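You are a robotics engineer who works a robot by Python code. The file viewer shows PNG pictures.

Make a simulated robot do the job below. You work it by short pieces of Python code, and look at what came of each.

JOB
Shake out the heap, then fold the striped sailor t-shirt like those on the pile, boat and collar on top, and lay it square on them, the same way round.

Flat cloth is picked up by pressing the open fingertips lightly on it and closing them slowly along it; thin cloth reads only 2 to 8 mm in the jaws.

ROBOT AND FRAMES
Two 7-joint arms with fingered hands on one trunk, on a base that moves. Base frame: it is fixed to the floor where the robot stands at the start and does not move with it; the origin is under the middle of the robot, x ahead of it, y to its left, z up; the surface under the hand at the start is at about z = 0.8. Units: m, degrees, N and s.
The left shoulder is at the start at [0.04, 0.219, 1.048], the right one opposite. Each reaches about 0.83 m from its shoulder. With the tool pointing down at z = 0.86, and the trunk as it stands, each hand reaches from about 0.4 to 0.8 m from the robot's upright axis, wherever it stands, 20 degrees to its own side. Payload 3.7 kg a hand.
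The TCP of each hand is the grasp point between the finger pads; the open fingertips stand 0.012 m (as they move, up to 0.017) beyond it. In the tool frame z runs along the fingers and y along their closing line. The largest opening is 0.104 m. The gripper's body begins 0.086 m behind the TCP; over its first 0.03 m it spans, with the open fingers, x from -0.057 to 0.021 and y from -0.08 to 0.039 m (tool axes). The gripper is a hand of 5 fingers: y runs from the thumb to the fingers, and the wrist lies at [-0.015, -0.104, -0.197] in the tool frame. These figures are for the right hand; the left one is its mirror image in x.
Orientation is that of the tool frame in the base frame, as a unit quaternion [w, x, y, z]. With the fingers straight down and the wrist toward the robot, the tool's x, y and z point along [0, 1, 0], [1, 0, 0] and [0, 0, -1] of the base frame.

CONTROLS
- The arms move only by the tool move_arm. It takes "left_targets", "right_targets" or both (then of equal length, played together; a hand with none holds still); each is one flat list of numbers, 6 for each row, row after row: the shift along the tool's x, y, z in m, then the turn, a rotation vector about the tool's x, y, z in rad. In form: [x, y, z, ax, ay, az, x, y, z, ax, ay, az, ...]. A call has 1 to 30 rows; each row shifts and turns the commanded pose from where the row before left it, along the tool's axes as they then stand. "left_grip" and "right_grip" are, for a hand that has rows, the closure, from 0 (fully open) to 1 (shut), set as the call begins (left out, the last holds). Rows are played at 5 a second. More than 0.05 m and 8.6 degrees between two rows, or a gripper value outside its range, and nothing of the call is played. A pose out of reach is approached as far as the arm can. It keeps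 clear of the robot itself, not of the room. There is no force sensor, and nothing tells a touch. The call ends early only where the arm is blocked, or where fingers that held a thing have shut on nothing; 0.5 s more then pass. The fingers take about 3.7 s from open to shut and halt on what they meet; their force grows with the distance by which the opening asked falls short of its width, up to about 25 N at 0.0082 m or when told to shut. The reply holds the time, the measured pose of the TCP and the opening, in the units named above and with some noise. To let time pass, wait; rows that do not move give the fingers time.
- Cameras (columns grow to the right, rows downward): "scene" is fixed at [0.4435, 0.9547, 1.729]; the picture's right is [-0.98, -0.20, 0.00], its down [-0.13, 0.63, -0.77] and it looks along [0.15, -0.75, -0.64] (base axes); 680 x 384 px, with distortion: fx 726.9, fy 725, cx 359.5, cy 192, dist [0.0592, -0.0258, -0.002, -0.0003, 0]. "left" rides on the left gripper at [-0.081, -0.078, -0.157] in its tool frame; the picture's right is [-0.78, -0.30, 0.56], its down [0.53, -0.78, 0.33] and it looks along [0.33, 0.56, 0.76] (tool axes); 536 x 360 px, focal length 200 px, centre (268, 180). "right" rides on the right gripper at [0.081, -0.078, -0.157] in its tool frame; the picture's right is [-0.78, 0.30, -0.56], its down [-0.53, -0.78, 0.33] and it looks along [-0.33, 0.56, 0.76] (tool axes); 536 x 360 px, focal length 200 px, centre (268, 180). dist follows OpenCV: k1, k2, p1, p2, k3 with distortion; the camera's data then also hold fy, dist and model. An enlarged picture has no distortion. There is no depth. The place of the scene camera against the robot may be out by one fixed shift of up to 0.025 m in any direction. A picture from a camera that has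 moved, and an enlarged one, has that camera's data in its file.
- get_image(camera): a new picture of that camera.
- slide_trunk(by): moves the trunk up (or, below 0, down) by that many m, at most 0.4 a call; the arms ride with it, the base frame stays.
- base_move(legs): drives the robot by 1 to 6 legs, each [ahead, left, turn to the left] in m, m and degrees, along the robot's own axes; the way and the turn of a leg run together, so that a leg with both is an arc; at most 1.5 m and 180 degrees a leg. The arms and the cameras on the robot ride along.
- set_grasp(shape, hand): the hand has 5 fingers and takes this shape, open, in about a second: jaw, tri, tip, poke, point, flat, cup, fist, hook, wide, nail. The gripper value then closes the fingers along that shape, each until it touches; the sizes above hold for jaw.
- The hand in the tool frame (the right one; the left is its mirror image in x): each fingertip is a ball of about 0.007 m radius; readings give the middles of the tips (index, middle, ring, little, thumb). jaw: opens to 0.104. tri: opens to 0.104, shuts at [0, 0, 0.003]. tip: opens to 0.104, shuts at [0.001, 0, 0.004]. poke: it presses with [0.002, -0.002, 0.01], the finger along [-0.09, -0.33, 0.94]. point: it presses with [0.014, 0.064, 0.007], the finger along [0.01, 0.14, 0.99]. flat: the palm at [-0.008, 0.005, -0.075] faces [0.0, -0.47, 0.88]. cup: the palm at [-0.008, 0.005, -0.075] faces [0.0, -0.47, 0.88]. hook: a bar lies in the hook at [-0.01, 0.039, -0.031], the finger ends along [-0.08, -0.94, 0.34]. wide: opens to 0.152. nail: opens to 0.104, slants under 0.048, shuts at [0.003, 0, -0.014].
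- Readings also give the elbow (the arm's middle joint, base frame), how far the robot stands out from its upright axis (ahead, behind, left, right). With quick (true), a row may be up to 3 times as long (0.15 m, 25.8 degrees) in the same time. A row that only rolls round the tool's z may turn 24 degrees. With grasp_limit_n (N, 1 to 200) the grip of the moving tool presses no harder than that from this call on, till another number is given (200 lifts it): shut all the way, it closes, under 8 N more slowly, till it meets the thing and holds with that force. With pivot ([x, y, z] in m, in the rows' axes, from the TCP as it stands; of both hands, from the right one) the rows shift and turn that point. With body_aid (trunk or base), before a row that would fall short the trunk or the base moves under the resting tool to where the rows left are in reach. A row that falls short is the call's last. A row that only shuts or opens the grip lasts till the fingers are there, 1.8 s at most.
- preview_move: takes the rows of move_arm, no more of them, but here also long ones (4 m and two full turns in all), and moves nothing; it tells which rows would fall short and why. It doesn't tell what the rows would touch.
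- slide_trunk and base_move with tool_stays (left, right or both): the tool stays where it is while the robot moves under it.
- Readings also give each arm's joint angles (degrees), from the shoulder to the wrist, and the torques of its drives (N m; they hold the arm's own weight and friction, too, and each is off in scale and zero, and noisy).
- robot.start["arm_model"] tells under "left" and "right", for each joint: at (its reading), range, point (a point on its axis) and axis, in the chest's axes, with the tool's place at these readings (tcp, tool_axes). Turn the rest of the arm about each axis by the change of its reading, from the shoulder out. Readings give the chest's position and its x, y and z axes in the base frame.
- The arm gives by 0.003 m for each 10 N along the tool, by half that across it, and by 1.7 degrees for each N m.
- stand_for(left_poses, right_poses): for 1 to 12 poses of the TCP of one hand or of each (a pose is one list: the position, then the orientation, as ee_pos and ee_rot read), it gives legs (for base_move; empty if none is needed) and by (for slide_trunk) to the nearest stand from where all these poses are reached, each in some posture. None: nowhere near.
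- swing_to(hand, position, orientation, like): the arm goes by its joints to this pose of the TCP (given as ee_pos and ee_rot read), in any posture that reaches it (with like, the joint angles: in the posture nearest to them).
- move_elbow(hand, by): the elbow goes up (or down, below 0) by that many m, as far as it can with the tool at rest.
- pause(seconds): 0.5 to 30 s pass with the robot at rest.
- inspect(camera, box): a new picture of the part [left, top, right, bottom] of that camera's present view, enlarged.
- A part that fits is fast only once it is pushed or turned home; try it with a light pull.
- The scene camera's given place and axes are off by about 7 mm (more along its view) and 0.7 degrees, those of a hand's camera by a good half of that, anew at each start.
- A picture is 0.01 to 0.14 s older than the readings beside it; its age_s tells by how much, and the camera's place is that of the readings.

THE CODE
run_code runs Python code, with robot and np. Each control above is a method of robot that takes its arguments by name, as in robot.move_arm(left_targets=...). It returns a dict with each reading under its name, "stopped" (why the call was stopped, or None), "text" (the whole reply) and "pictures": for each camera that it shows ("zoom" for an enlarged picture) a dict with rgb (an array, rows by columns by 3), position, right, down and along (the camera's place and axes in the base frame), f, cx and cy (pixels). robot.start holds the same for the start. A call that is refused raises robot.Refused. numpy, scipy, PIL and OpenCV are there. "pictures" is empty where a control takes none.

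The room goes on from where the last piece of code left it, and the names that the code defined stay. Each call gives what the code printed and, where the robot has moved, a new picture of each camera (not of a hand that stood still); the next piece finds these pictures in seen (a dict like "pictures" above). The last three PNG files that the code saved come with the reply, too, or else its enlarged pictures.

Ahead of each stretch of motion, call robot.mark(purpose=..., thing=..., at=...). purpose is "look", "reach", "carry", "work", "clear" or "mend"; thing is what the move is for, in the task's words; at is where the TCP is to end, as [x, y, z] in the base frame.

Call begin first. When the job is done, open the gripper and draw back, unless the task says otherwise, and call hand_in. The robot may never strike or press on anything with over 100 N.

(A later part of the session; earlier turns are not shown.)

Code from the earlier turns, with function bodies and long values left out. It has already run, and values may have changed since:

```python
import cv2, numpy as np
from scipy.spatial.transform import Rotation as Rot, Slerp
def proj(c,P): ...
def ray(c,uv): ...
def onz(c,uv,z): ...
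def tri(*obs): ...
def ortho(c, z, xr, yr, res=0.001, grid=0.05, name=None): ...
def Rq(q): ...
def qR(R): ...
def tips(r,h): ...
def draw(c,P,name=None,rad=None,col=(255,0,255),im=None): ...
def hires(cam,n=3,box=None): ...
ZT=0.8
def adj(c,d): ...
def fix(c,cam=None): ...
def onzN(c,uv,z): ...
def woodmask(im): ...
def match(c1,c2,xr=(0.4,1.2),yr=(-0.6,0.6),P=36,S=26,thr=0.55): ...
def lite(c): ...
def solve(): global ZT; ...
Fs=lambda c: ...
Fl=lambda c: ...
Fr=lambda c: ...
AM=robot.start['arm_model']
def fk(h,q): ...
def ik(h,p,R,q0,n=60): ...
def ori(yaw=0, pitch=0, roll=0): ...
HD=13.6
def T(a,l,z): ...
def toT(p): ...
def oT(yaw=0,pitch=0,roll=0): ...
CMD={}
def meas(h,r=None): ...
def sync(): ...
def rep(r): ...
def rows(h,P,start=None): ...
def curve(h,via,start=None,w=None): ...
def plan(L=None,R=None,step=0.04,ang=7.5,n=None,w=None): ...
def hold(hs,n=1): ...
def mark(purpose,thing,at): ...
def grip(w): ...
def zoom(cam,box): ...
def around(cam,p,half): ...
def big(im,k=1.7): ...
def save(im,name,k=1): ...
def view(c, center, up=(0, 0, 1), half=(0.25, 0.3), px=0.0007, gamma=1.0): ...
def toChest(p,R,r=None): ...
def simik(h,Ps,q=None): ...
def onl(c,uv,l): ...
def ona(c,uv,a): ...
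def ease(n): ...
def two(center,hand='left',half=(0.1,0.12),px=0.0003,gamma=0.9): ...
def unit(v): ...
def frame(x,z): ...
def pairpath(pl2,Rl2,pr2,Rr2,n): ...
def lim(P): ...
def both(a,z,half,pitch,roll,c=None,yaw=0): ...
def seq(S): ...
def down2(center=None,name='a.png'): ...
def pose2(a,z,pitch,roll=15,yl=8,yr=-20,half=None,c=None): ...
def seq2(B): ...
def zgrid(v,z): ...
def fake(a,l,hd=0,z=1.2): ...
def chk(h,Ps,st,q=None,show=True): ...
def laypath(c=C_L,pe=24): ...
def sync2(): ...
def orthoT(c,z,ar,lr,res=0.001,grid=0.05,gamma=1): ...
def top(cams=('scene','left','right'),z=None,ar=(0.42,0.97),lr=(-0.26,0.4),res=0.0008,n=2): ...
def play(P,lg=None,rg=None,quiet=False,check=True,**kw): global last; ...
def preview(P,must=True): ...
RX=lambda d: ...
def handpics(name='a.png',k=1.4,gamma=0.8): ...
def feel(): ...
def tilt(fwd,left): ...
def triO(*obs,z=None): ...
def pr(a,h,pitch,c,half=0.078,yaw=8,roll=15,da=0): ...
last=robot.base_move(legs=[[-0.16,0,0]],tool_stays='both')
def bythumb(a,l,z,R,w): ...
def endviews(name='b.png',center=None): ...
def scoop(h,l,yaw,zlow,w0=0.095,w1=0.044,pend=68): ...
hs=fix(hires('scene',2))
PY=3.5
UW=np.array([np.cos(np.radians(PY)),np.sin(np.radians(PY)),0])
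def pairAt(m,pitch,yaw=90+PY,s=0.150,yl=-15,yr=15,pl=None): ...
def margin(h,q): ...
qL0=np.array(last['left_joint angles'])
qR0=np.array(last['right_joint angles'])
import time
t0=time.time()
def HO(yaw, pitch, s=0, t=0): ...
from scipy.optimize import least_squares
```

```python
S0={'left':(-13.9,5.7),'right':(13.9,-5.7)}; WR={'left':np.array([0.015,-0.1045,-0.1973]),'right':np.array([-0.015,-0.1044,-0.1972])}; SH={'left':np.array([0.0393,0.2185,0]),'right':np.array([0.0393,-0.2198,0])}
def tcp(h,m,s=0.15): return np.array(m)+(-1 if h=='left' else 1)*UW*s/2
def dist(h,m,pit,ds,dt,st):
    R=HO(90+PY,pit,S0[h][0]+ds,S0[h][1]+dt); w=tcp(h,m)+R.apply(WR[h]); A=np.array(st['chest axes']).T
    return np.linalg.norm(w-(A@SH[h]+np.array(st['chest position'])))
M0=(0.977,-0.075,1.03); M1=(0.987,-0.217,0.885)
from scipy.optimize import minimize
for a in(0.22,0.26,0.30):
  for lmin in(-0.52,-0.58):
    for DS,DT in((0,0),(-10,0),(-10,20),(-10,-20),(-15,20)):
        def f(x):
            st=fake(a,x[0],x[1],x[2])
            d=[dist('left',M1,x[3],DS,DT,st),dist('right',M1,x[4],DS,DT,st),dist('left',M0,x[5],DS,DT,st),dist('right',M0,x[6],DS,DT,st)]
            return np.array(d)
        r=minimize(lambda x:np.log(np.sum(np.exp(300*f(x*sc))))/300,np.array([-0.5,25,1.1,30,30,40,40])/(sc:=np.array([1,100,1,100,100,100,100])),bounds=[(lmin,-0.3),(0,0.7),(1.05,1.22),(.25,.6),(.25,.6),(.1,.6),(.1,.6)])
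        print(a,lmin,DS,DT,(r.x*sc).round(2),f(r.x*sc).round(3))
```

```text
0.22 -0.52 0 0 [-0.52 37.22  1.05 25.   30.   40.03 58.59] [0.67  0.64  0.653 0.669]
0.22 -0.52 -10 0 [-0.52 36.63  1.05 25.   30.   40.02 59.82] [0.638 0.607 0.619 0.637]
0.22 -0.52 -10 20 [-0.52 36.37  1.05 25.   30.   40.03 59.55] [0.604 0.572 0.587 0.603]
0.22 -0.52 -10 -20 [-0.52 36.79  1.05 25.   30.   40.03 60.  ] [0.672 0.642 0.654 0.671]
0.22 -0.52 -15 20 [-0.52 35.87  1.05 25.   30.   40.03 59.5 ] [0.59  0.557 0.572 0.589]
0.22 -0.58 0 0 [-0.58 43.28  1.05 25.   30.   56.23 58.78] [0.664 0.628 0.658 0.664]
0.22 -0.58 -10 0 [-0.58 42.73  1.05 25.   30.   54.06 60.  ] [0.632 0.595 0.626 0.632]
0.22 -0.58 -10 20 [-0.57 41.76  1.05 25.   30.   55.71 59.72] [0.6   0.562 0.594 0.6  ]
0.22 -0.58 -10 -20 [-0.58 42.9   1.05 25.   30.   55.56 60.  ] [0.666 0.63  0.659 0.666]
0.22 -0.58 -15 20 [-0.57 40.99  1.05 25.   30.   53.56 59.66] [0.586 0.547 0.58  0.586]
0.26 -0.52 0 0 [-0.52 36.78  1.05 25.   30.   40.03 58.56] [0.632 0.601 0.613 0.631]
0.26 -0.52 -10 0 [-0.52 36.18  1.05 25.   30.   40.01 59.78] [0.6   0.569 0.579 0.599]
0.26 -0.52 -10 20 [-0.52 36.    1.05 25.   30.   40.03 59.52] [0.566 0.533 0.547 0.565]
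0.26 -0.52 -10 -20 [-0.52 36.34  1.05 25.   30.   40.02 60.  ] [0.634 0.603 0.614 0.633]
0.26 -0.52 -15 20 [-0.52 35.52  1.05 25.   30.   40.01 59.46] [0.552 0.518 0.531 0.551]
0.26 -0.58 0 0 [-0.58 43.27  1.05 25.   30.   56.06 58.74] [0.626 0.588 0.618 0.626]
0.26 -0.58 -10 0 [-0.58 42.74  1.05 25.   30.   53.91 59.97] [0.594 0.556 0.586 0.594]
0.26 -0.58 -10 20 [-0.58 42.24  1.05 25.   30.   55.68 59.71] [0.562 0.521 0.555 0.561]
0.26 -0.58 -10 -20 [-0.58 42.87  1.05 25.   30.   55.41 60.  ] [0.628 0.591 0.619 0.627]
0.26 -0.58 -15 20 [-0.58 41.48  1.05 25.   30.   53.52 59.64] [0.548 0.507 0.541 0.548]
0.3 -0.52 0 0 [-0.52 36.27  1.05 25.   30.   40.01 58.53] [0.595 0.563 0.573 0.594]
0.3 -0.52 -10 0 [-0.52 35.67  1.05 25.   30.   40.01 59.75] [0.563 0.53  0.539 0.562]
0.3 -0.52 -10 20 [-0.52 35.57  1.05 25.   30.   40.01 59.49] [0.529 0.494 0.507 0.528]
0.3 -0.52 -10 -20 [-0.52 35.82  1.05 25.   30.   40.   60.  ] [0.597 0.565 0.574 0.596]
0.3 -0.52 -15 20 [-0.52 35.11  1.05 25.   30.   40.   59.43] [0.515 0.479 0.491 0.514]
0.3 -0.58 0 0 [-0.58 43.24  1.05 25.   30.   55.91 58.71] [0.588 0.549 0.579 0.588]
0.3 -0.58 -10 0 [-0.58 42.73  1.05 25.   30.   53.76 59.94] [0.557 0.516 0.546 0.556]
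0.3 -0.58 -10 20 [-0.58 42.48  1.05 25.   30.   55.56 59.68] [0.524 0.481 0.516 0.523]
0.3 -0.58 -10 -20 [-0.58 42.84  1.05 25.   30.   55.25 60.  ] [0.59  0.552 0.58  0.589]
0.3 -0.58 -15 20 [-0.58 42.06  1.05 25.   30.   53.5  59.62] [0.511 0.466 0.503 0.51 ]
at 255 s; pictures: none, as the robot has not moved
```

```python
def asnow(p,R,st):
    pc,Rc=toChest(p,R,st); A=np.array(last['chest axes']).T
    return A@pc+np.array(last['chest position']),Rot.from_matrix(A)*Rc
def hp(h,m,pit,ds=0,dt=0,yaw=90+PY,s=0.15):
    lf=np.array([-np.sin(np.radians(yaw)),np.cos(np.radians(yaw)),0])
    return np.array(m,float)+(1 if h=='left' else -1)*lf*s/2,HO(yaw,pit,S0[h][0]+ds,S0[h][1]+dt)
def trial(st,DS,DT,p0,p1,show=True):
    out={}
    for i,h in enumerate(('left','right')):
        K=[hp(h,T(0.53,0.0625,1.08),50,yaw=HD)]
        a=asnow(*hp(h,M0,p0[i],DS,DT),st); b=asnow(*hp(h,M1,p1[i],DS,DT),st)
        sl=Slerp([0,1],Rot.concatenate([K[0][1],a[1]]))
        K+=[(K[0][0]+(a[0]-K[0][0])*u,sl(u)) for u in(.25,.5,.75)]+[a]
        sl=Slerp([0,1],Rot.concatenate([a[1],b[1]]))
        K+=[(a[0]+(b[0]-a[0])*u,sl(u)) for u in(.33,.66)]+[b]
        out[h]=K
    r=robot.preview_move(**{h+'_targets':rows(h,out[h]) for h in out})
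    print(r['text'].split('\nclock')[0][:700])
    if show:
        for h in out:
            q=np.array(last[h+'_joint angles'])
            for k,(p,R) in enumerate(out[h]):
                q,e,pts=ik(h,*toChest(p,R),q,40)
                if k in(4,7): print('  ',h,k,'e %.3f'%e,q.round(0),'elb',pts[3].round(2))
    return out
for st,DS,DT,p0,p1 in [(fake(0.27,-0.52,35,1.121),-8,12,(40,55),(35,40)),(fake(0.27,-0.52,33,1.121),-10,20,(40,55),(35,45)),(fake(0.24,-0.52,35,1.121),-10,20,(40,55),(30,45))]:
    trial(st,DS,DT,p0,p1)
```

```text
left hand would fall short: row 6, 7, 8 (row 6: joint 2 at its end (1 is at the shoulder); short by 0.027 m and 1.0 degrees; no clear posture reaches the last pose from here; it does with the base 0.0 m ahead and -0.1 to the left; it does with the tool turned by [-24.0, 8.0, -16.0] degrees about the base axes; with body_aid the robot looks for a place from which the rows are in reach)
left fingertips at the last pose, as now bent (base frame): [[0.563, -0.056, 0.89], [0.553, -0.041, 0.887], [0.538, -0.032, 0.883], [0.522, -0.021, 0.892], [0.547, -0.061, 0.879]]
right fingertips at the last pose, as now bent (base frame): [[0.68, -0.121, 0.892], [0.694, -0.131, 0.889], [0.705, -0.145, 0.886],
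   left 4 e 0.009 [ 74. -21. -73.  59. -17. -94.  84.] elb [ 0.32  0.09 -0.07]
   left 7 e 0.203 [  57.  -21.  -85.   48.  -23. -100.   99.] elb [ 0.28  0.09 -0.16]
   right 4 e 0.000 [ 83.  41. -90.  43.   9.  45.  87.] elb [ 0.29 -0.41 -0.03]
   right 7 e 0.000 [ 66.  58. -79.  54.  -9.  49.  90.] elb [ 0.21 -0.48 -0.07]
left hand would fall short: row 7, 8 (row 7: joint 2 at its end (1 is at the shoulder); short by 0.02 m and 0.0 degrees; no clear posture reaches the last pose from here; it does with the base -0.071 m ahead and -0.071 to the left; it does with the tool turned by [-20.0, -11.0, -20.0] degrees about the base axes; with body_aid the robot looks for a place from which the rows are in reach)
left fingertips at the last pose, as now bent (base frame): [[0.567, -0.038, 0.89], [0.558, -0.022, 0.888], [0.544, -0.011, 0.885], [0.529, 0.0, 0.894], [0.55, -0.041, 0.879]]
right fingertips at the last pose, as now bent (base frame): [[0.688, -0.098, 0.893], [0.701, -0.109, 0.889], [0.71, -0.123, 0.884], 
   left 4 e 0.000 [ 71. -15. -70.  69. -20. -91.  75.] elb [ 0.33  0.12 -0.09]
   left 7 e 0.135 [ 56. -21. -84.  54. -26. -95.  93.] elb [ 0.28  0.09 -0.16]
   right 4 e 0.000 [ 86.  42. -95.  50.  17.  34.  88.] elb [ 0.29 -0.42 -0.02]
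   right 7 e 0.000 [ 64.  57. -79.  59.   1.  40.  87.] elb [ 0.21 -0.48 -0.08]
left hand would fall short: row 6, 7, 8 (row 6: joint 2 at its end (1 is at the shoulder); short by 0.032 m and 2.0 degrees; no clear posture reaches the last pose from here; it does with the base 0.0 m ahead and -0.1 to the left; it does with the tool turned by [-21.0, -11.0, -18.0] degrees about the base axes; with body_aid the robot looks for a place from which the rows are in reach)
left fingertips at the last pose, as now bent (base frame): [[0.591, -0.068, 0.889], [0.583, -0.052, 0.887], [0.569, -0.042, 0.883], [0.555, -0.029, 0.893], [0.574, -0.072, 0.879]]
right fingertips at the last pose, as now bent (base frame): [[0.71, -0.134, 0.894], [0.722, -0.144, 0.889], [0.731, -0.159, 0.88
   left 4 e 0.009 [ 78. -21. -77.  54. -11. -84.  82.] elb [ 0.32  0.09 -0.06]
   left 7 e 0.197 [ 62. -21. -86.  46. -15. -90.  98.] elb [ 0.29  0.09 -0.14]
   right 4 e 0.000 [ 85.  38. -93.  37.  12.  42.  92.] elb [ 0.3  -0.4  -0.03]
   right 7 e 0.000 [ 64.  55. -77.  48.  -2.  47.  89.] elb [ 0.22 -0.47 -0.09]
at 258 s; pictures: scene
```

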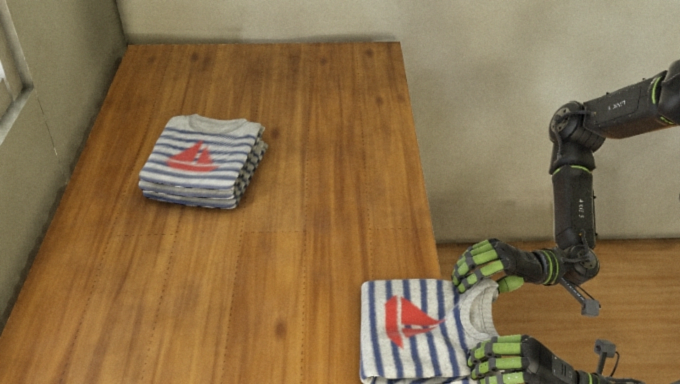

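```python
def ik2(h,p,R,q0,mg=6):
    lo,hi=np.array(AM[h]['range']).T.copy(); lo=lo+mg; hi=hi-mg; lo[3]=22; Rm=R.as_matrix()
    def f(q):
        t,Rt,pts,axs=fk(h,q); return np.r_[t-p,0.3*Rot.from_matrix(Rt@Rm.T).as_rotvec()]
    def J(q):
        t,Rt,pts,axs=fk(h,q); return np.vstack([np.cross(axs,t-pts).T,0.3*axs.T])*np.pi/180
    r=least_squares(f,np.clip(q0,lo+.1,hi-.1),jac=J,bounds=(lo,hi),max_nfev=25,xtol=1e-4,ftol=1e-5,gtol=1e-9)
    return r.x,np.linalg.norm(r.fun)
QS={'left':np.array([60,-10,-80,60,-25,-95,90.]),'right':np.array([70,50,-85,50,0,45,88.])}
t0=time.time()
for a in(0.25,0.29):
 for l in(-0.52,-0.58,-0.63):
  for hd in(20,26,32,38):
    st=fake(a,l,hd,1.121); s=''
    for h,m,pit,DS,DT in(('left',M1,35,-8,15),('left',M0,40,-8,15),('right',M1,40,-8,15),('right',M0,55,-8,15)):
        q,e=ik2(h,*toChest(*hp(h,m,pit,DS,DT),st),QS[h]); s+=' %s %.3f'%(h[0],e)
    print(a,l,hd,s)
print(time.time()-t0)
```

```text
0.25 -0.52 20  l 0.021 l 0.000 r 0.013 r 0.036
0.25 -0.52 26  l 0.048 l 0.000 r 0.005 r 0.018
0.25 -0.52 32  l 0.075 l 0.017 r 0.000 r 0.001
0.25 -0.52 38  l 0.101 l 0.047 r 0.000 r 0.000
0.25 -0.58 20  l 0.016 l 0.013 r 0.020 r 0.053
0.25 -0.58 26  l 0.017 l 0.000 r 0.002 r 0.033
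0.25 -0.58 32  l 0.038 l 0.000 r 0.000 r 0.015
0.25 -0.58 38  l 0.065 l 0.006 r 0.000 r 0.000
0.25 -0.63 20  l 0.008 l 0.015 r 0.029 r 0.070
0.25 -0.63 26  l 0.000 l 0.041 r 0.011 r 0.050
0.25 -0.63 32  l 0.024 l 0.000 r 0.000 r 0.031
0.25 -0.63 38  l 0.038 l 0.000 r 0.000 r 0.012
0.29 -0.52 20  l 0.008 l 0.003 r 0.013 r 0.005
0.29 -0.52 26  l 0.031 l 0.020 r 0.000 r 0.000
0.29 -0.52 32  l 0.057 l 0.015 r 0.007 r 0.000
0.29 -0.52 38  l 0.081 l 0.022 r 0.014 r 0.008
0.29 -0.58 20  l 0.000 l 0.000 r 0.000 r 0.022
0.29 -0.58 26  l 0.000 l 0.011 r 0.000 r 0.006
0.29 -0.58 32  l 0.022 l 0.009 r 0.004 r 0.000
0.29 -0.58 38  l 0.043 l 0.000 r 0.014 r 0.000
0.29 -0.63 20  l 0.000 l 0.019 r 0.000 r 0.039
0.29 -0.63 26  l 0.010 l 0.017 r 0.000 r 0.019
0.29 -0.63 32  l 0.000 l 0.011 r 0.005 r 0.000
0.29 -0.63 38  l 0.014 l 0.000 r 0.004 r 0.000
1.0619721412658691
at 258 s; pictures: none, as the robot has not moved
```

```python
def ik3(h,m,st,pit0,prng,q0,mg=7):
    lo,hi=np.array(AM[h]['range']).T.copy(); lo=lo+mg; hi=hi-mg; lo[3]=30
    lo=np.r_[lo,prng[0],-25,-35]; hi=np.r_[hi,prng[1],25,35]
    def f(x):
        p,R=toChest(*hp(h,m,x[7],x[8],x[9]),st); t,Rt,pts,axs=fk(h,x[:7])
        return np.r_[1000*(t-p),300*Rot.from_matrix(Rt@R.as_matrix().T).as_rotvec(),0.01*(x[7]-pit0),0.03*x[8],0.018*x[9]]
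    r=least_squares(f,np.clip(np.r_[q0,pit0,-5,10],lo+.1,hi-.1),bounds=(lo,hi),max_nfev=60)
    t,Rt,pts,axs=fk(h,r.x[:7]); A=np.array(st['chest axes']).T
    return r.x,np.linalg.norm(r.fun[:6])/1000,toT(A@pts[3]+np.array(st['chest position']))
t0=time.time()
for a in(0.25,0.29):
 for l in(-0.50,-0.56):
  for hd in(16,22,28):
    st=fake(a,l,hd,1.121); s=''
    for h,m,pit,pr in(('left',M1,45,(25,60)),('left',M0,40,(10,60)),('right',M1,45,(25,60)),('right',M0,45,(10,65))):
        x,e,el=ik3(h,m,st,pit,pr,QS[h]); s+=' | %s %.3f p%.0f s%.0f t%.0f'%(h[0],e,*x[7:])
    print(a,l,hd,s)
print(time.time()-t0)
```

```text
0.25 -0.5 16  | l 0.000 p60 s-23 t18 | l 0.000 p40 s-4 t10 | r 0.000 p34 s-15 t22 | r 0.000 p49 s-22 t30
0.25 -0.5 22  | l 0.000 p26 s-23 t21 | l 0.001 p41 s-9 t13 | r 0.000 p49 s-9 t35 | r 0.000 p55 s-25 t15
0.25 -0.5 28  | l 0.003 p25 s-25 t35 | l 0.000 p33 s-8 t12 | r 0.004 p43 s-13 t16 | r 0.001 p52 s-25 t0
0.25 -0.56 16  | l 0.000 p46 s-13 t13 | l 0.000 p42 s-1 t6 | r 0.000 p37 s-13 t30 | r 0.005 p53 s-25 t35
0.25 -0.56 22  | l 0.000 p34 s-10 t17 | l 0.003 p41 s-6 t10 | r 0.000 p37 s-12 t18 | r 0.002 p50 s-20 t33
0.25 -0.56 28  | l 0.001 p39 s-24 t18 | l 0.000 p56 s-5 t10 | r 0.000 p60 s-13 t27 | r 0.000 p51 s-16 t20
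0.29 -0.5 16  | l 0.000 p38 s-11 t21 | l 0.000 p59 s-3 t5 | r 0.000 p40 s-9 t12 | r 0.000 p50 s-13 t19
0.29 -0.5 22  | l 0.000 p33 s-17 t23 | l 0.000 p42 s-3 t12 | r 0.000 p38 s-5 t7 | r 0.000 p52 s-25 t10
0.29 -0.5 28  | l 0.000 p41 s-25 t32 | l 0.000 p39 s-4 t9 | r 0.001 p44 s-8 t13 | r 0.000 p49 s-23 t10
0.29 -0.56 16  | l 0.000 p56 s-6 t10 | l 0.000 p54 s-1 t15 | r 0.000 p44 s-25 t12 | r 0.000 p51 s-17 t25
0.29 -0.56 22  | l 0.004 p26 s-12 t16 | l 0.000 p43 s-2 t5 | r 0.000 p38 s-6 t9 | r 0.001 p52 s-25 t35
0.29 -0.56 28  | l 0.000 p45 s-25 t26 | l 0.000 p45 s-2 t7 | r 0.002 p45 s-8 t12 | r 0.004 p53 s-14 t14
10.70004415512085
at 258 s; pictures: none, as the robot has not moved
```

```python
V={h:[hp(h,T(0.457,0.0625,0.875),66,yaw=HD,s=0.148),hp(h,T(0.515,0.0625,0.975),58,yaw=HD,s=0.149),hp(h,T(0.55,0.0625,1.085),50,yaw=HD,s=0.150)] for h in('left','right')}
P=plan(L=V['left'],R=V['right'],step=0.026); lim(P); preview(P)
mark('carry','folded t-shirt to the pile',T(0.55,0.0625,1.085))
play(P); print(last['stands out'])
hs=fix(hires('scene',2)); save(hs['rgb'],'a.png')
save(np.hstack([robot.get_image(camera=c)['pictures'][c]['rgb'] for c in('left','right')]),'b.png',1.5)
```

```text
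left 14 0.025 1.7
right 14 0.025 1.7
14 rows; every row is in reach
t 263.8 stopped None base [-0.0052, 0.0712, 13.6] chest [-0.0073, 0.0693, 1.1212]
  left T [0.5488 0.1373 1.0854] err [-0.0012 -0.0002  0.0004] ang 0.3 w 0.003 q [77.7, 43.9, -75.2, 128.7, 2.4, -70.1, 82.8] elb [0.29 0.49 1.07]
  right T [ 0.549  -0.0127  1.0849] err [-0.001  -0.0002 -0.0001] ang 0.3 w 0.0092 q [74.4, 45.6, -71.5, 128.8, 2.9, -66.9, 80.1] elb [ 0.27 -0.36  1.06]
[0.57, 0.37, 0.5, 0.5]
at 264 s; pictures: scene, right, left, a.png, b.png
```

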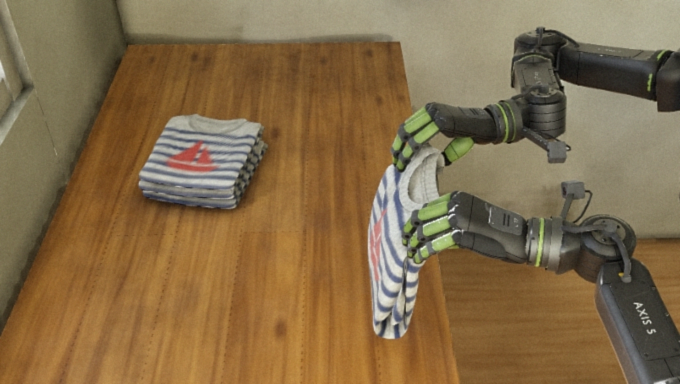

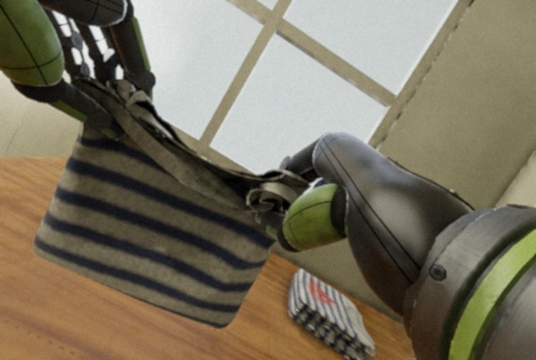

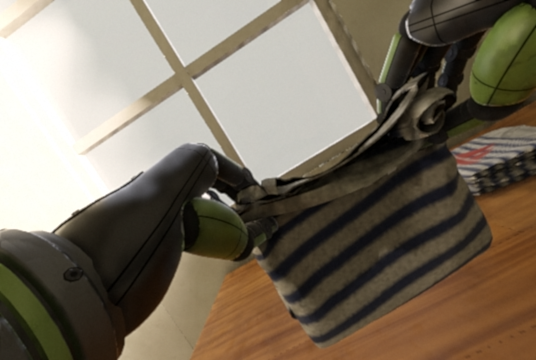

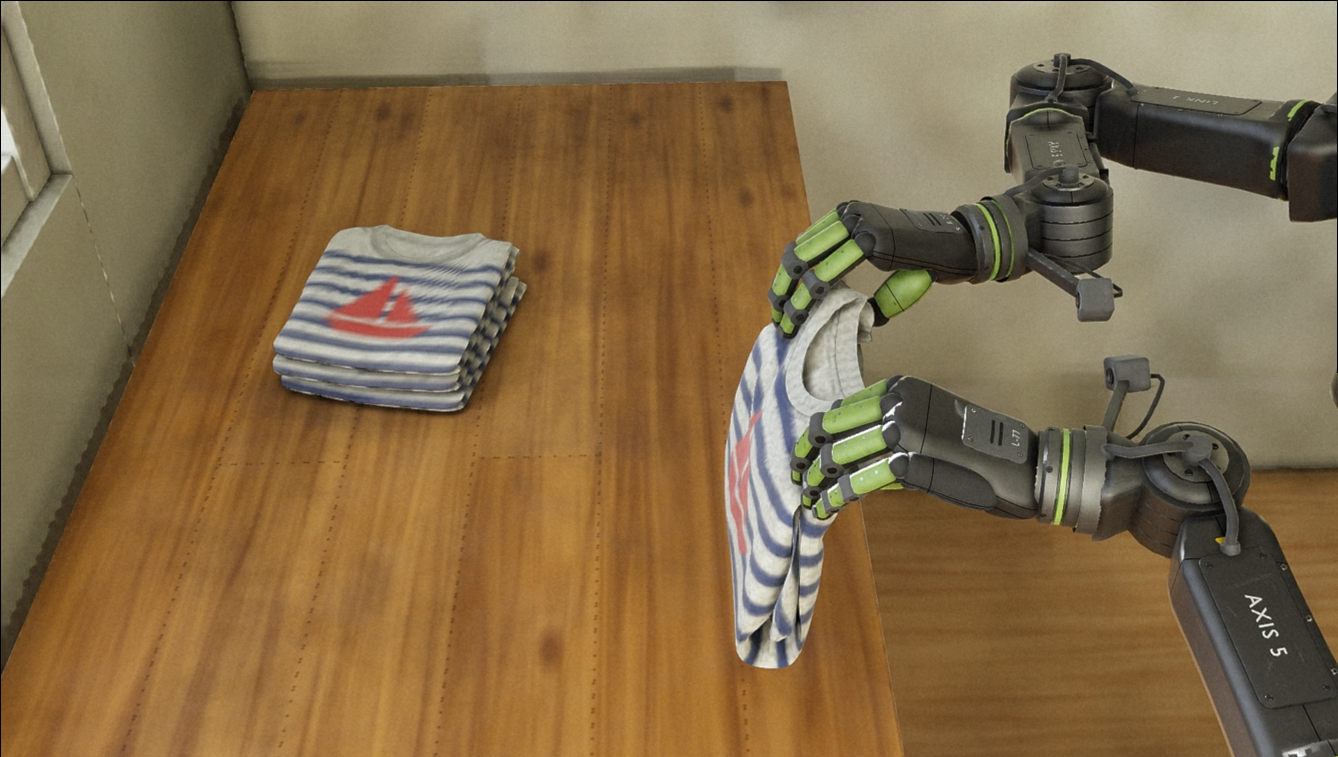

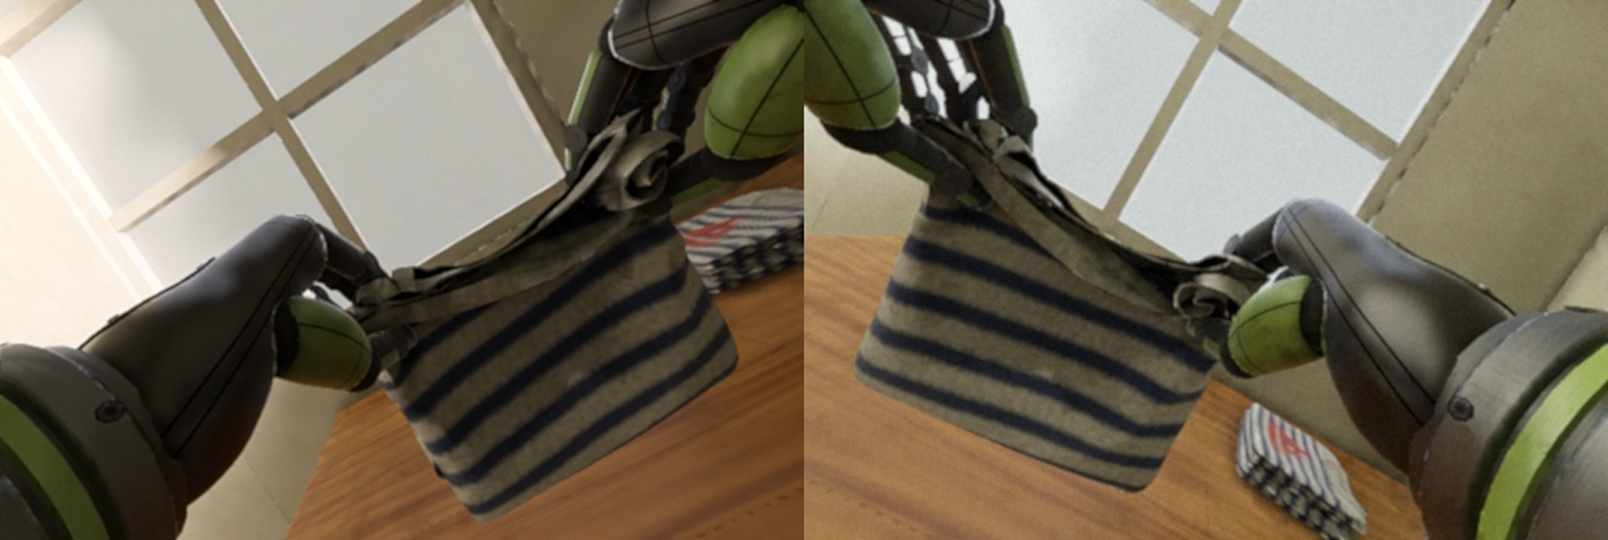

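```python
def legto(a,l,hd):
    x,y,h=last['robot x, y, heading']; d=T(a,l,0)[:2]-np.array([x,y]); th=HD+hd-h
    v=Rot.from_euler('z',-(h+th/2),degrees=True).apply([*d,0])[:2]
    k=1 if abs(th)<1e-3 else np.radians(th/2)/np.sin(np.radians(th/2))
    return [float(v[0]*k),float(v[1]*k),float(th)]
leg=legto(0.16,-0.51,20); print(leg)
mark('carry','folded t-shirt to the pile',T(0.16+0.54*np.cos(np.radians(20)),-0.51+0.54*np.sin(np.radians(20)),1.085))
last=robot.base_move(legs=[leg]); sync2(); rep(last); print(toT(np.array(last['chest position'])),last['stands out'],last['text'][:200])
hs=fix(hires('scene',3)); save(hs['rgb'],'a.png')
```

```text
[0.04549955264267321, -0.6004061003660233, 20.0]
t 268.1 stopped None base [0.2684, -0.4633, 33.3] chest [0.2687, -0.4605, 1.1212]
  left T [ 0.6376 -0.2633  1.0848] err [-0.0012  0.      0.    ] ang 0.0 w 0.003 q [77.6, 43.8, -75.3, 128.6, 2.2, -70.1, 82.8] elb [ 0.27 -0.02  1.07]
  right T [ 0.6887 -0.4044  1.0847] err [-0.0012  0.      0.    ] ang 0.0 w 0.0092 q [74.3, 45.6, -71.5, 128.8, 2.8, -66.9, 80.2] elb [ 0.55 -0.83  1.06]
[ 0.1529 -0.5108  1.1212] [0.57, 0.37, 0.5, 0.5] clock: 268.1
left_ee_pos: [0.6816, -0.106, 1.0848]
left_ee_rot: [0.279, 0.507, 0.744, 0.334]
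left_width: 0.003
left_shape: jaw
left_fingertips: [[-0.007, 0.011, 0.0048], [0.0109, 0.0107, 0.0045], [0.0
at 268 s; pictures: scene, right, left, a.png
```

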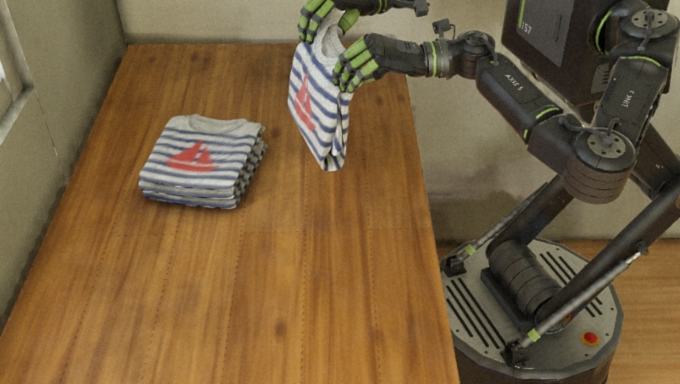

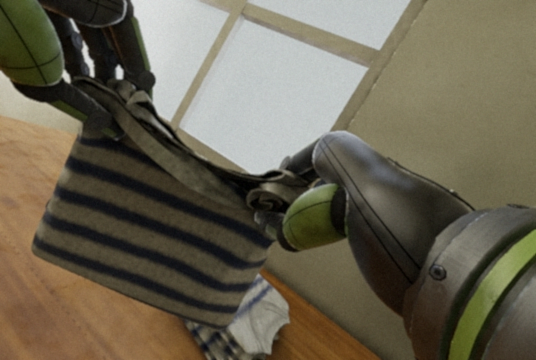

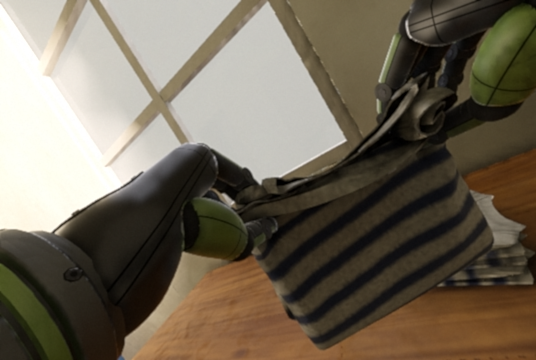

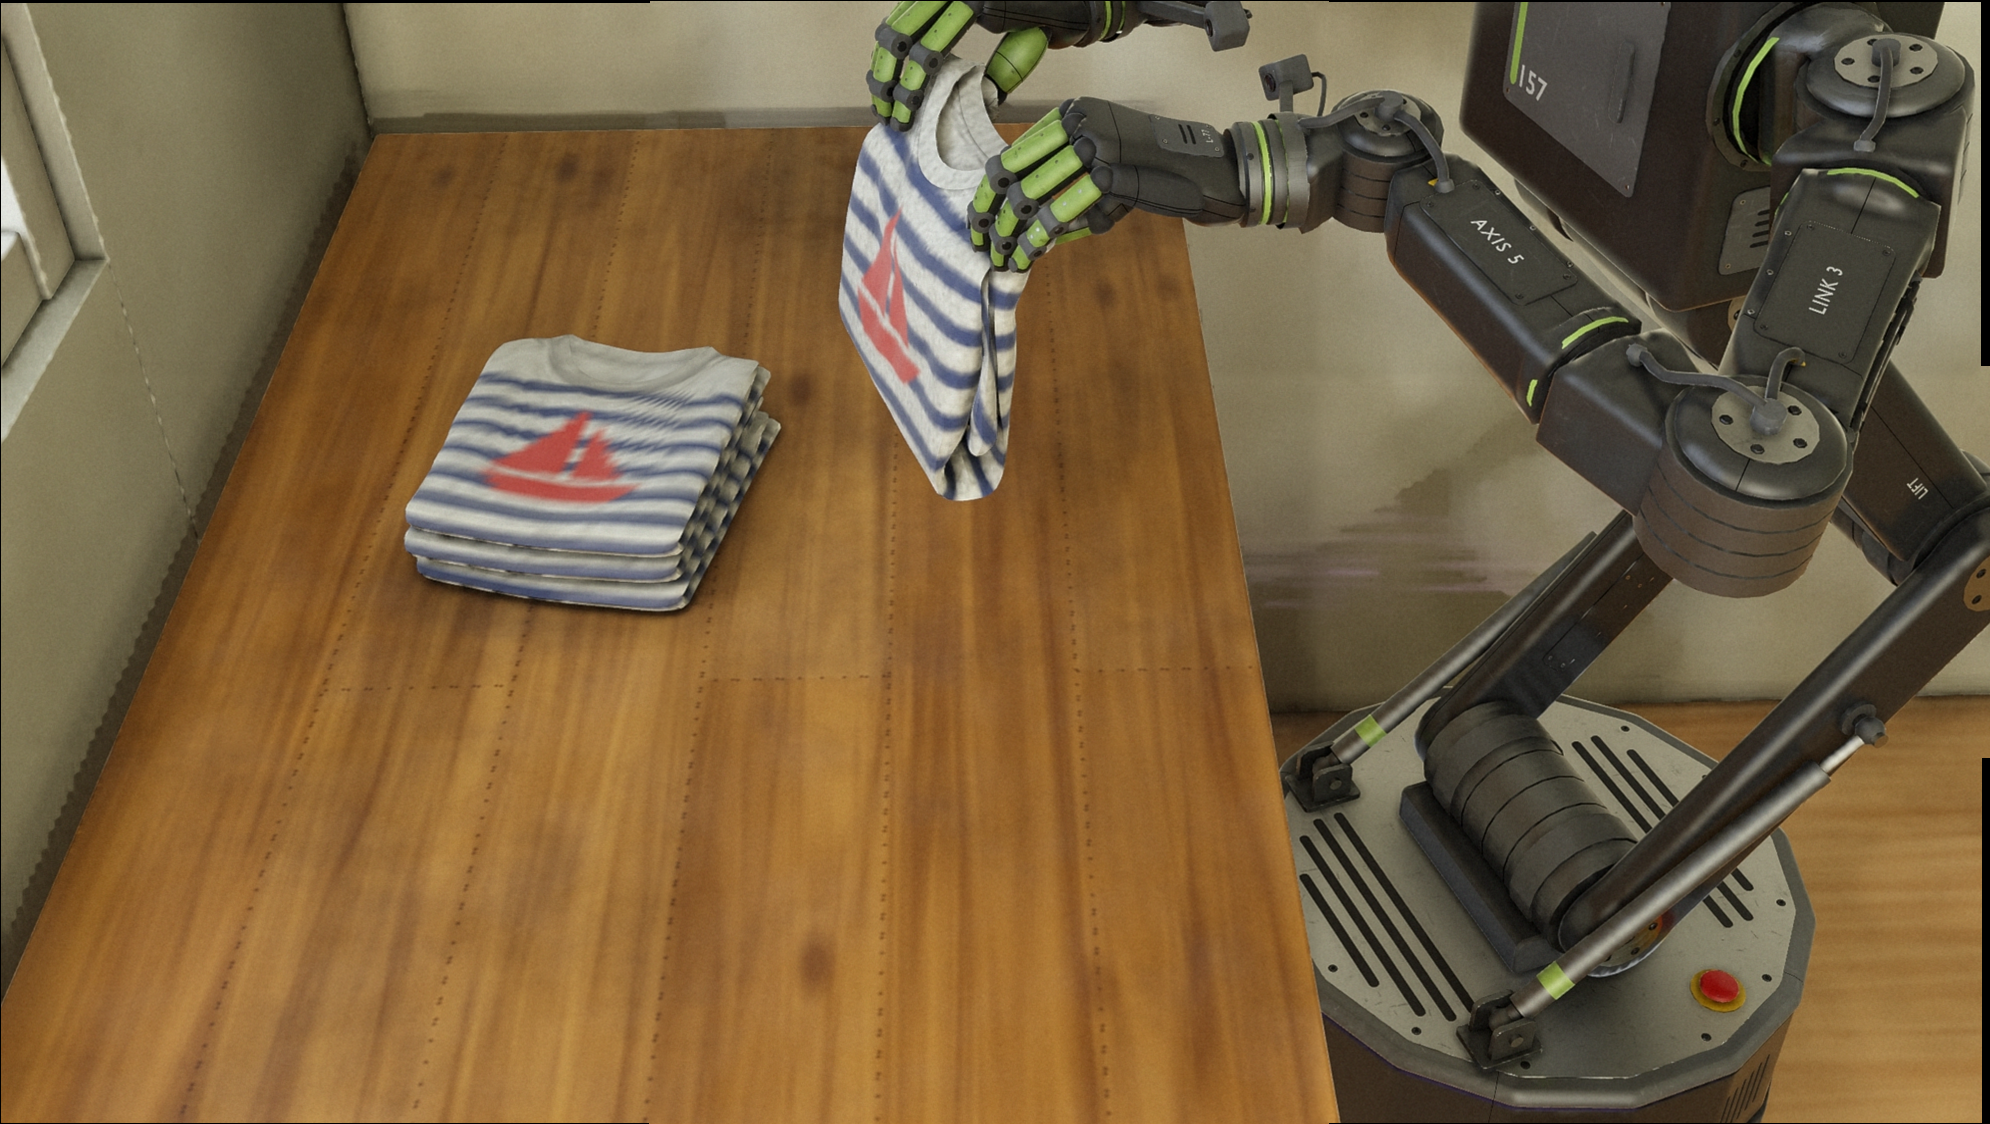

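```python
A=np.array(last['chest axes']).T; C=np.array(last['chest position'])
def fromC(v): return A@np.array(v)+C
r=least_squares(lambda x:np.r_[proj(hs,np.array([fromC([x[0],x[1],x[2]])]))[0]-(1665,308),proj(hs,np.array([fromC([x[0],-x[1],x[2]])]))[0]-(1461,130)],[0.15,0.13,-0.2]); print('chest corner',r.x,r.fun, 'z',C[2]+r.x[2])
rim=[(1815,925),(1790,1010),(1712,1080),(1605,1107),(1490,1098),(1385,1050),(1320,985),(1290,760),(1350,710),(1560,695),(1650,722),(1720,770),(1780,835)]
def f(x):
    return [np.linalg.norm(onz(hs,uv,x[0])[:2]-C[:2])-x[1] for uv in rim]
r=least_squares(f,[0.3,0.28]); print('base top z, radius',r.x,r.fun.round(3))
for uv in[(1300,760),(1500,1000)]: print(A.T@(onz(hs,uv,r.x[0]+0.05)-C))
z=zoom('scene',[470,0,680,150]); save((255*(z['rgb']/255.)**0.6).astype(np.uint8),'a.png',1.5)
# table's right front leg in the hand cameras?
save(np.hstack([robot.get_image(camera=c)['pictures'][c]['rgb'] for c in('left','right')]),'b.png',1.5)
```

```text
chest corner [ 0.0939  0.1319 -0.1559] [ 0.2234 -0.2574 -0.2536  0.2922] z 0.965280614681775
base top z, radius [0.2454 0.2573] [ 0.003  0.002  0.004  0.005  0.005 -0.002 -0.015 -0.003  0.003 -0.001  0.003 -0.003 -0.002]
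[ 0.1534 -0.1668 -0.8258]
[ 0.1277  0.1535 -0.8256]
at 269 s; pictures: a.png, b.png
```

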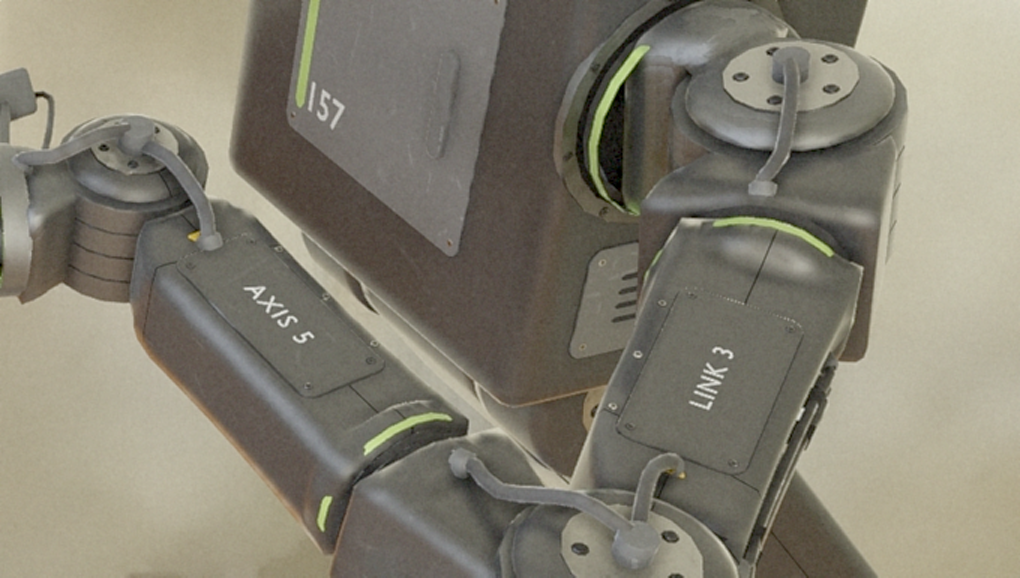

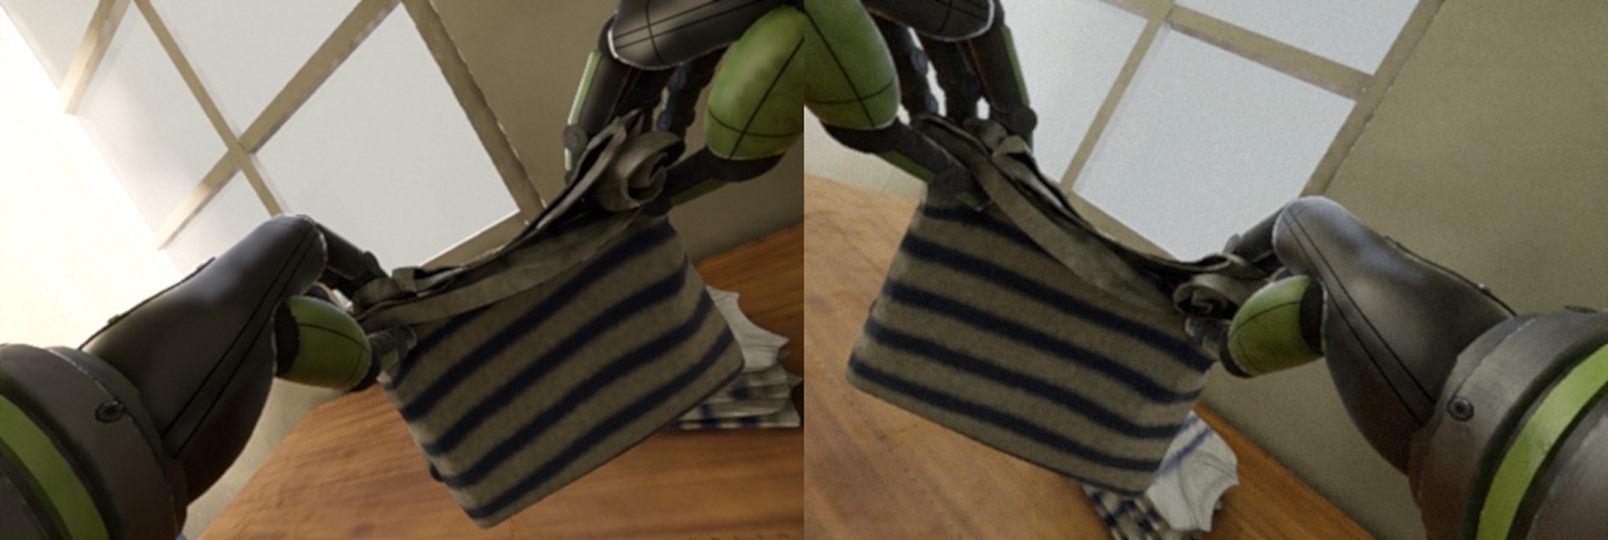

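```python
def ik2(h,p,R,q0,mg=6,n=80):
    lo,hi=np.array(AM[h]['range']).T.copy(); lo=lo+mg; hi=hi-mg; lo[3]=28; Rm=R.as_matrix(); q=np.clip(np.array(q0,float),lo,hi)
    for it in range(n):
        t,Rt,pts,axs=fk(h,q); e=np.r_[p-t,0.3*Rot.from_matrix(Rm@Rt.T).as_rotvec()]
        if np.linalg.norm(e)<2e-4: break
        J=np.vstack([np.cross(axs,t-pts).T,0.3*axs.T]); free=np.ones(7,bool)
        for k in range(4):
            Jf=J*free; dq=Jf.T@np.linalg.solve(Jf@Jf.T+4e-4*np.eye(6),e)
            b=free&(((q<=lo+1e-6)&(dq<0))|((q>=hi-1e-6)&(dq>0)))
            if not b.any(): break
            free&=~b
        dq*=min(1,0.2/max(1e-9,np.abs(dq).max())); q=np.clip(q+np.degrees(dq),lo,hi)
    return q,np.linalg.norm(e),pts
t0=time.time()
for DS,DT in((0,0),(-5,8)):
 print(DS,DT)
 for a in(0.35,):
  for l in(-0.52,-0.56):
   for hd in(6,10,14,18,22):
    st=fake(a,l,hd,1.121); s=''
    for h,m,pit in(('left',M1,30),('left',M1,50),('left',M0,40),('right',M1,30),('right',M1,50),('right',M0,50)):
        q,e,pts=ik2(h,*toChest(*hp(h,m,pit,DS,DT),st),QS[h]); s+=' %s%d %.3f'%(h[0],pit,e)
    print(a,l,hd,s)
print(time.time()-t0)
```

```text
0 0
0.35 -0.52 6  l30 0.036 l50 0.025 l40 0.000 r30 0.021 r50 0.029 r50 0.048
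0.35 -0.52 10  l30 0.042 l50 0.033 l40 0.000 r30 0.009 r50 0.017 r50 0.036
0.35 -0.52 14  l30 0.048 l50 0.041 l40 0.000 r30 0.000 r50 0.006 r50 0.023
0.35 -0.52 18  l30 0.055 l50 0.051 l40 0.000 r30 0.000 r50 0.000 r50 0.011
0.35 -0.52 22  l30 0.062 l50 0.060 l40 0.008 r30 0.000 r50 0.000 r50 0.000
0.35 -0.56 6  l30 0.012 l50 0.000 l40 0.000 r30 0.027 r50 0.033 r50 0.060
0.35 -0.56 10  l30 0.018 l50 0.006 l40 0.000 r30 0.015 r50 0.021 r50 0.047
0.35 -0.56 14  l30 0.024 l50 0.015 l40 0.000 r30 0.002 r50 0.010 r50 0.034
0.35 -0.56 18  l30 0.031 l50 0.024 l40 0.000 r30 0.000 r50 0.000 r50 0.022
0.35 -0.56 22  l30 0.038 l50 0.033 l40 0.000 r30 0.000 r50 0.000 r50 0.009
-5 8
0.35 -0.52 6  l30 0.002 l50 0.000 l40 0.000 r30 0.000 r50 0.004 r50 0.024
0.35 -0.52 10  l30 0.009 l50 0.001 l40 0.000 r30 0.000 r50 0.000 r50 0.011
0.35 -0.52 14  l30 0.015 l50 0.010 l40 0.000 r30 0.000 r50 0.000 r50 0.000
0.35 -0.52 18  l30 0.022 l50 0.019 l40 0.000 r30 0.000 r50 0.000 r50 0.000
0.35 -0.52 22  l30 0.030 l50 0.030 l40 0.000 r30 0.000 r50 0.000 r50 0.000
0.35 -0.56 6  l30 0.000 l50 0.000 l40 0.000 r30 0.002 r50 0.008 r50 0.035
0.35 -0.56 10  l30 0.000 l50 0.000 l40 0.000 r30 0.000 r50 0.000 r50 0.023
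0.35 -0.56 14  l30 0.000 l50 0.000 l40 0.000 r30 0.000 r50 0.000 r50 0.010
0.35 -0.56 18  l30 0.000 l50 0.000 l40 0.000 r30 0.000 r50 0.000 r50 0.000
0.35 -0.56 22  l30 0.005 l50 0.002 l40 0.000 r30 0.000 r50 0.000 r50 0.000
1.1450297832489014
at 269 s; pictures: none, as the robot has not moved
```

```python
hl=fix(hires('left',2,[200,100,536,360])); hr=fix(hires('right',2,[0,100,336,360]))
mid=(CMD['left'][0]+CMD['right'][0])/2
vl=view(hl,mid+[0,0,-0.09],half=(0.15,0.13),px=0.0004,gamma=0.6); vr=view(hr,mid+[0,0,-0.09],half=(0.15,0.13),px=0.0004,gamma=0.6)
save(np.hstack([vl['rgb'],vr['rgb']]),'a.png'); print(vl['rgb'].shape)
z=zoom('scene',[260,0,400,180]); im=z['rgb'].copy()
for h in('left','right'):
    for uv in proj(z,tips(last,h)): cv2.circle(im,(int(uv[0]),int(uv[1])),4,(255,0,255),1)
save(im,'b.png',2); print(im.shape)
```

```text
(650, 749, 3)
(385, 680, 3)
at 269 s; pictures: a.png, b.png
```

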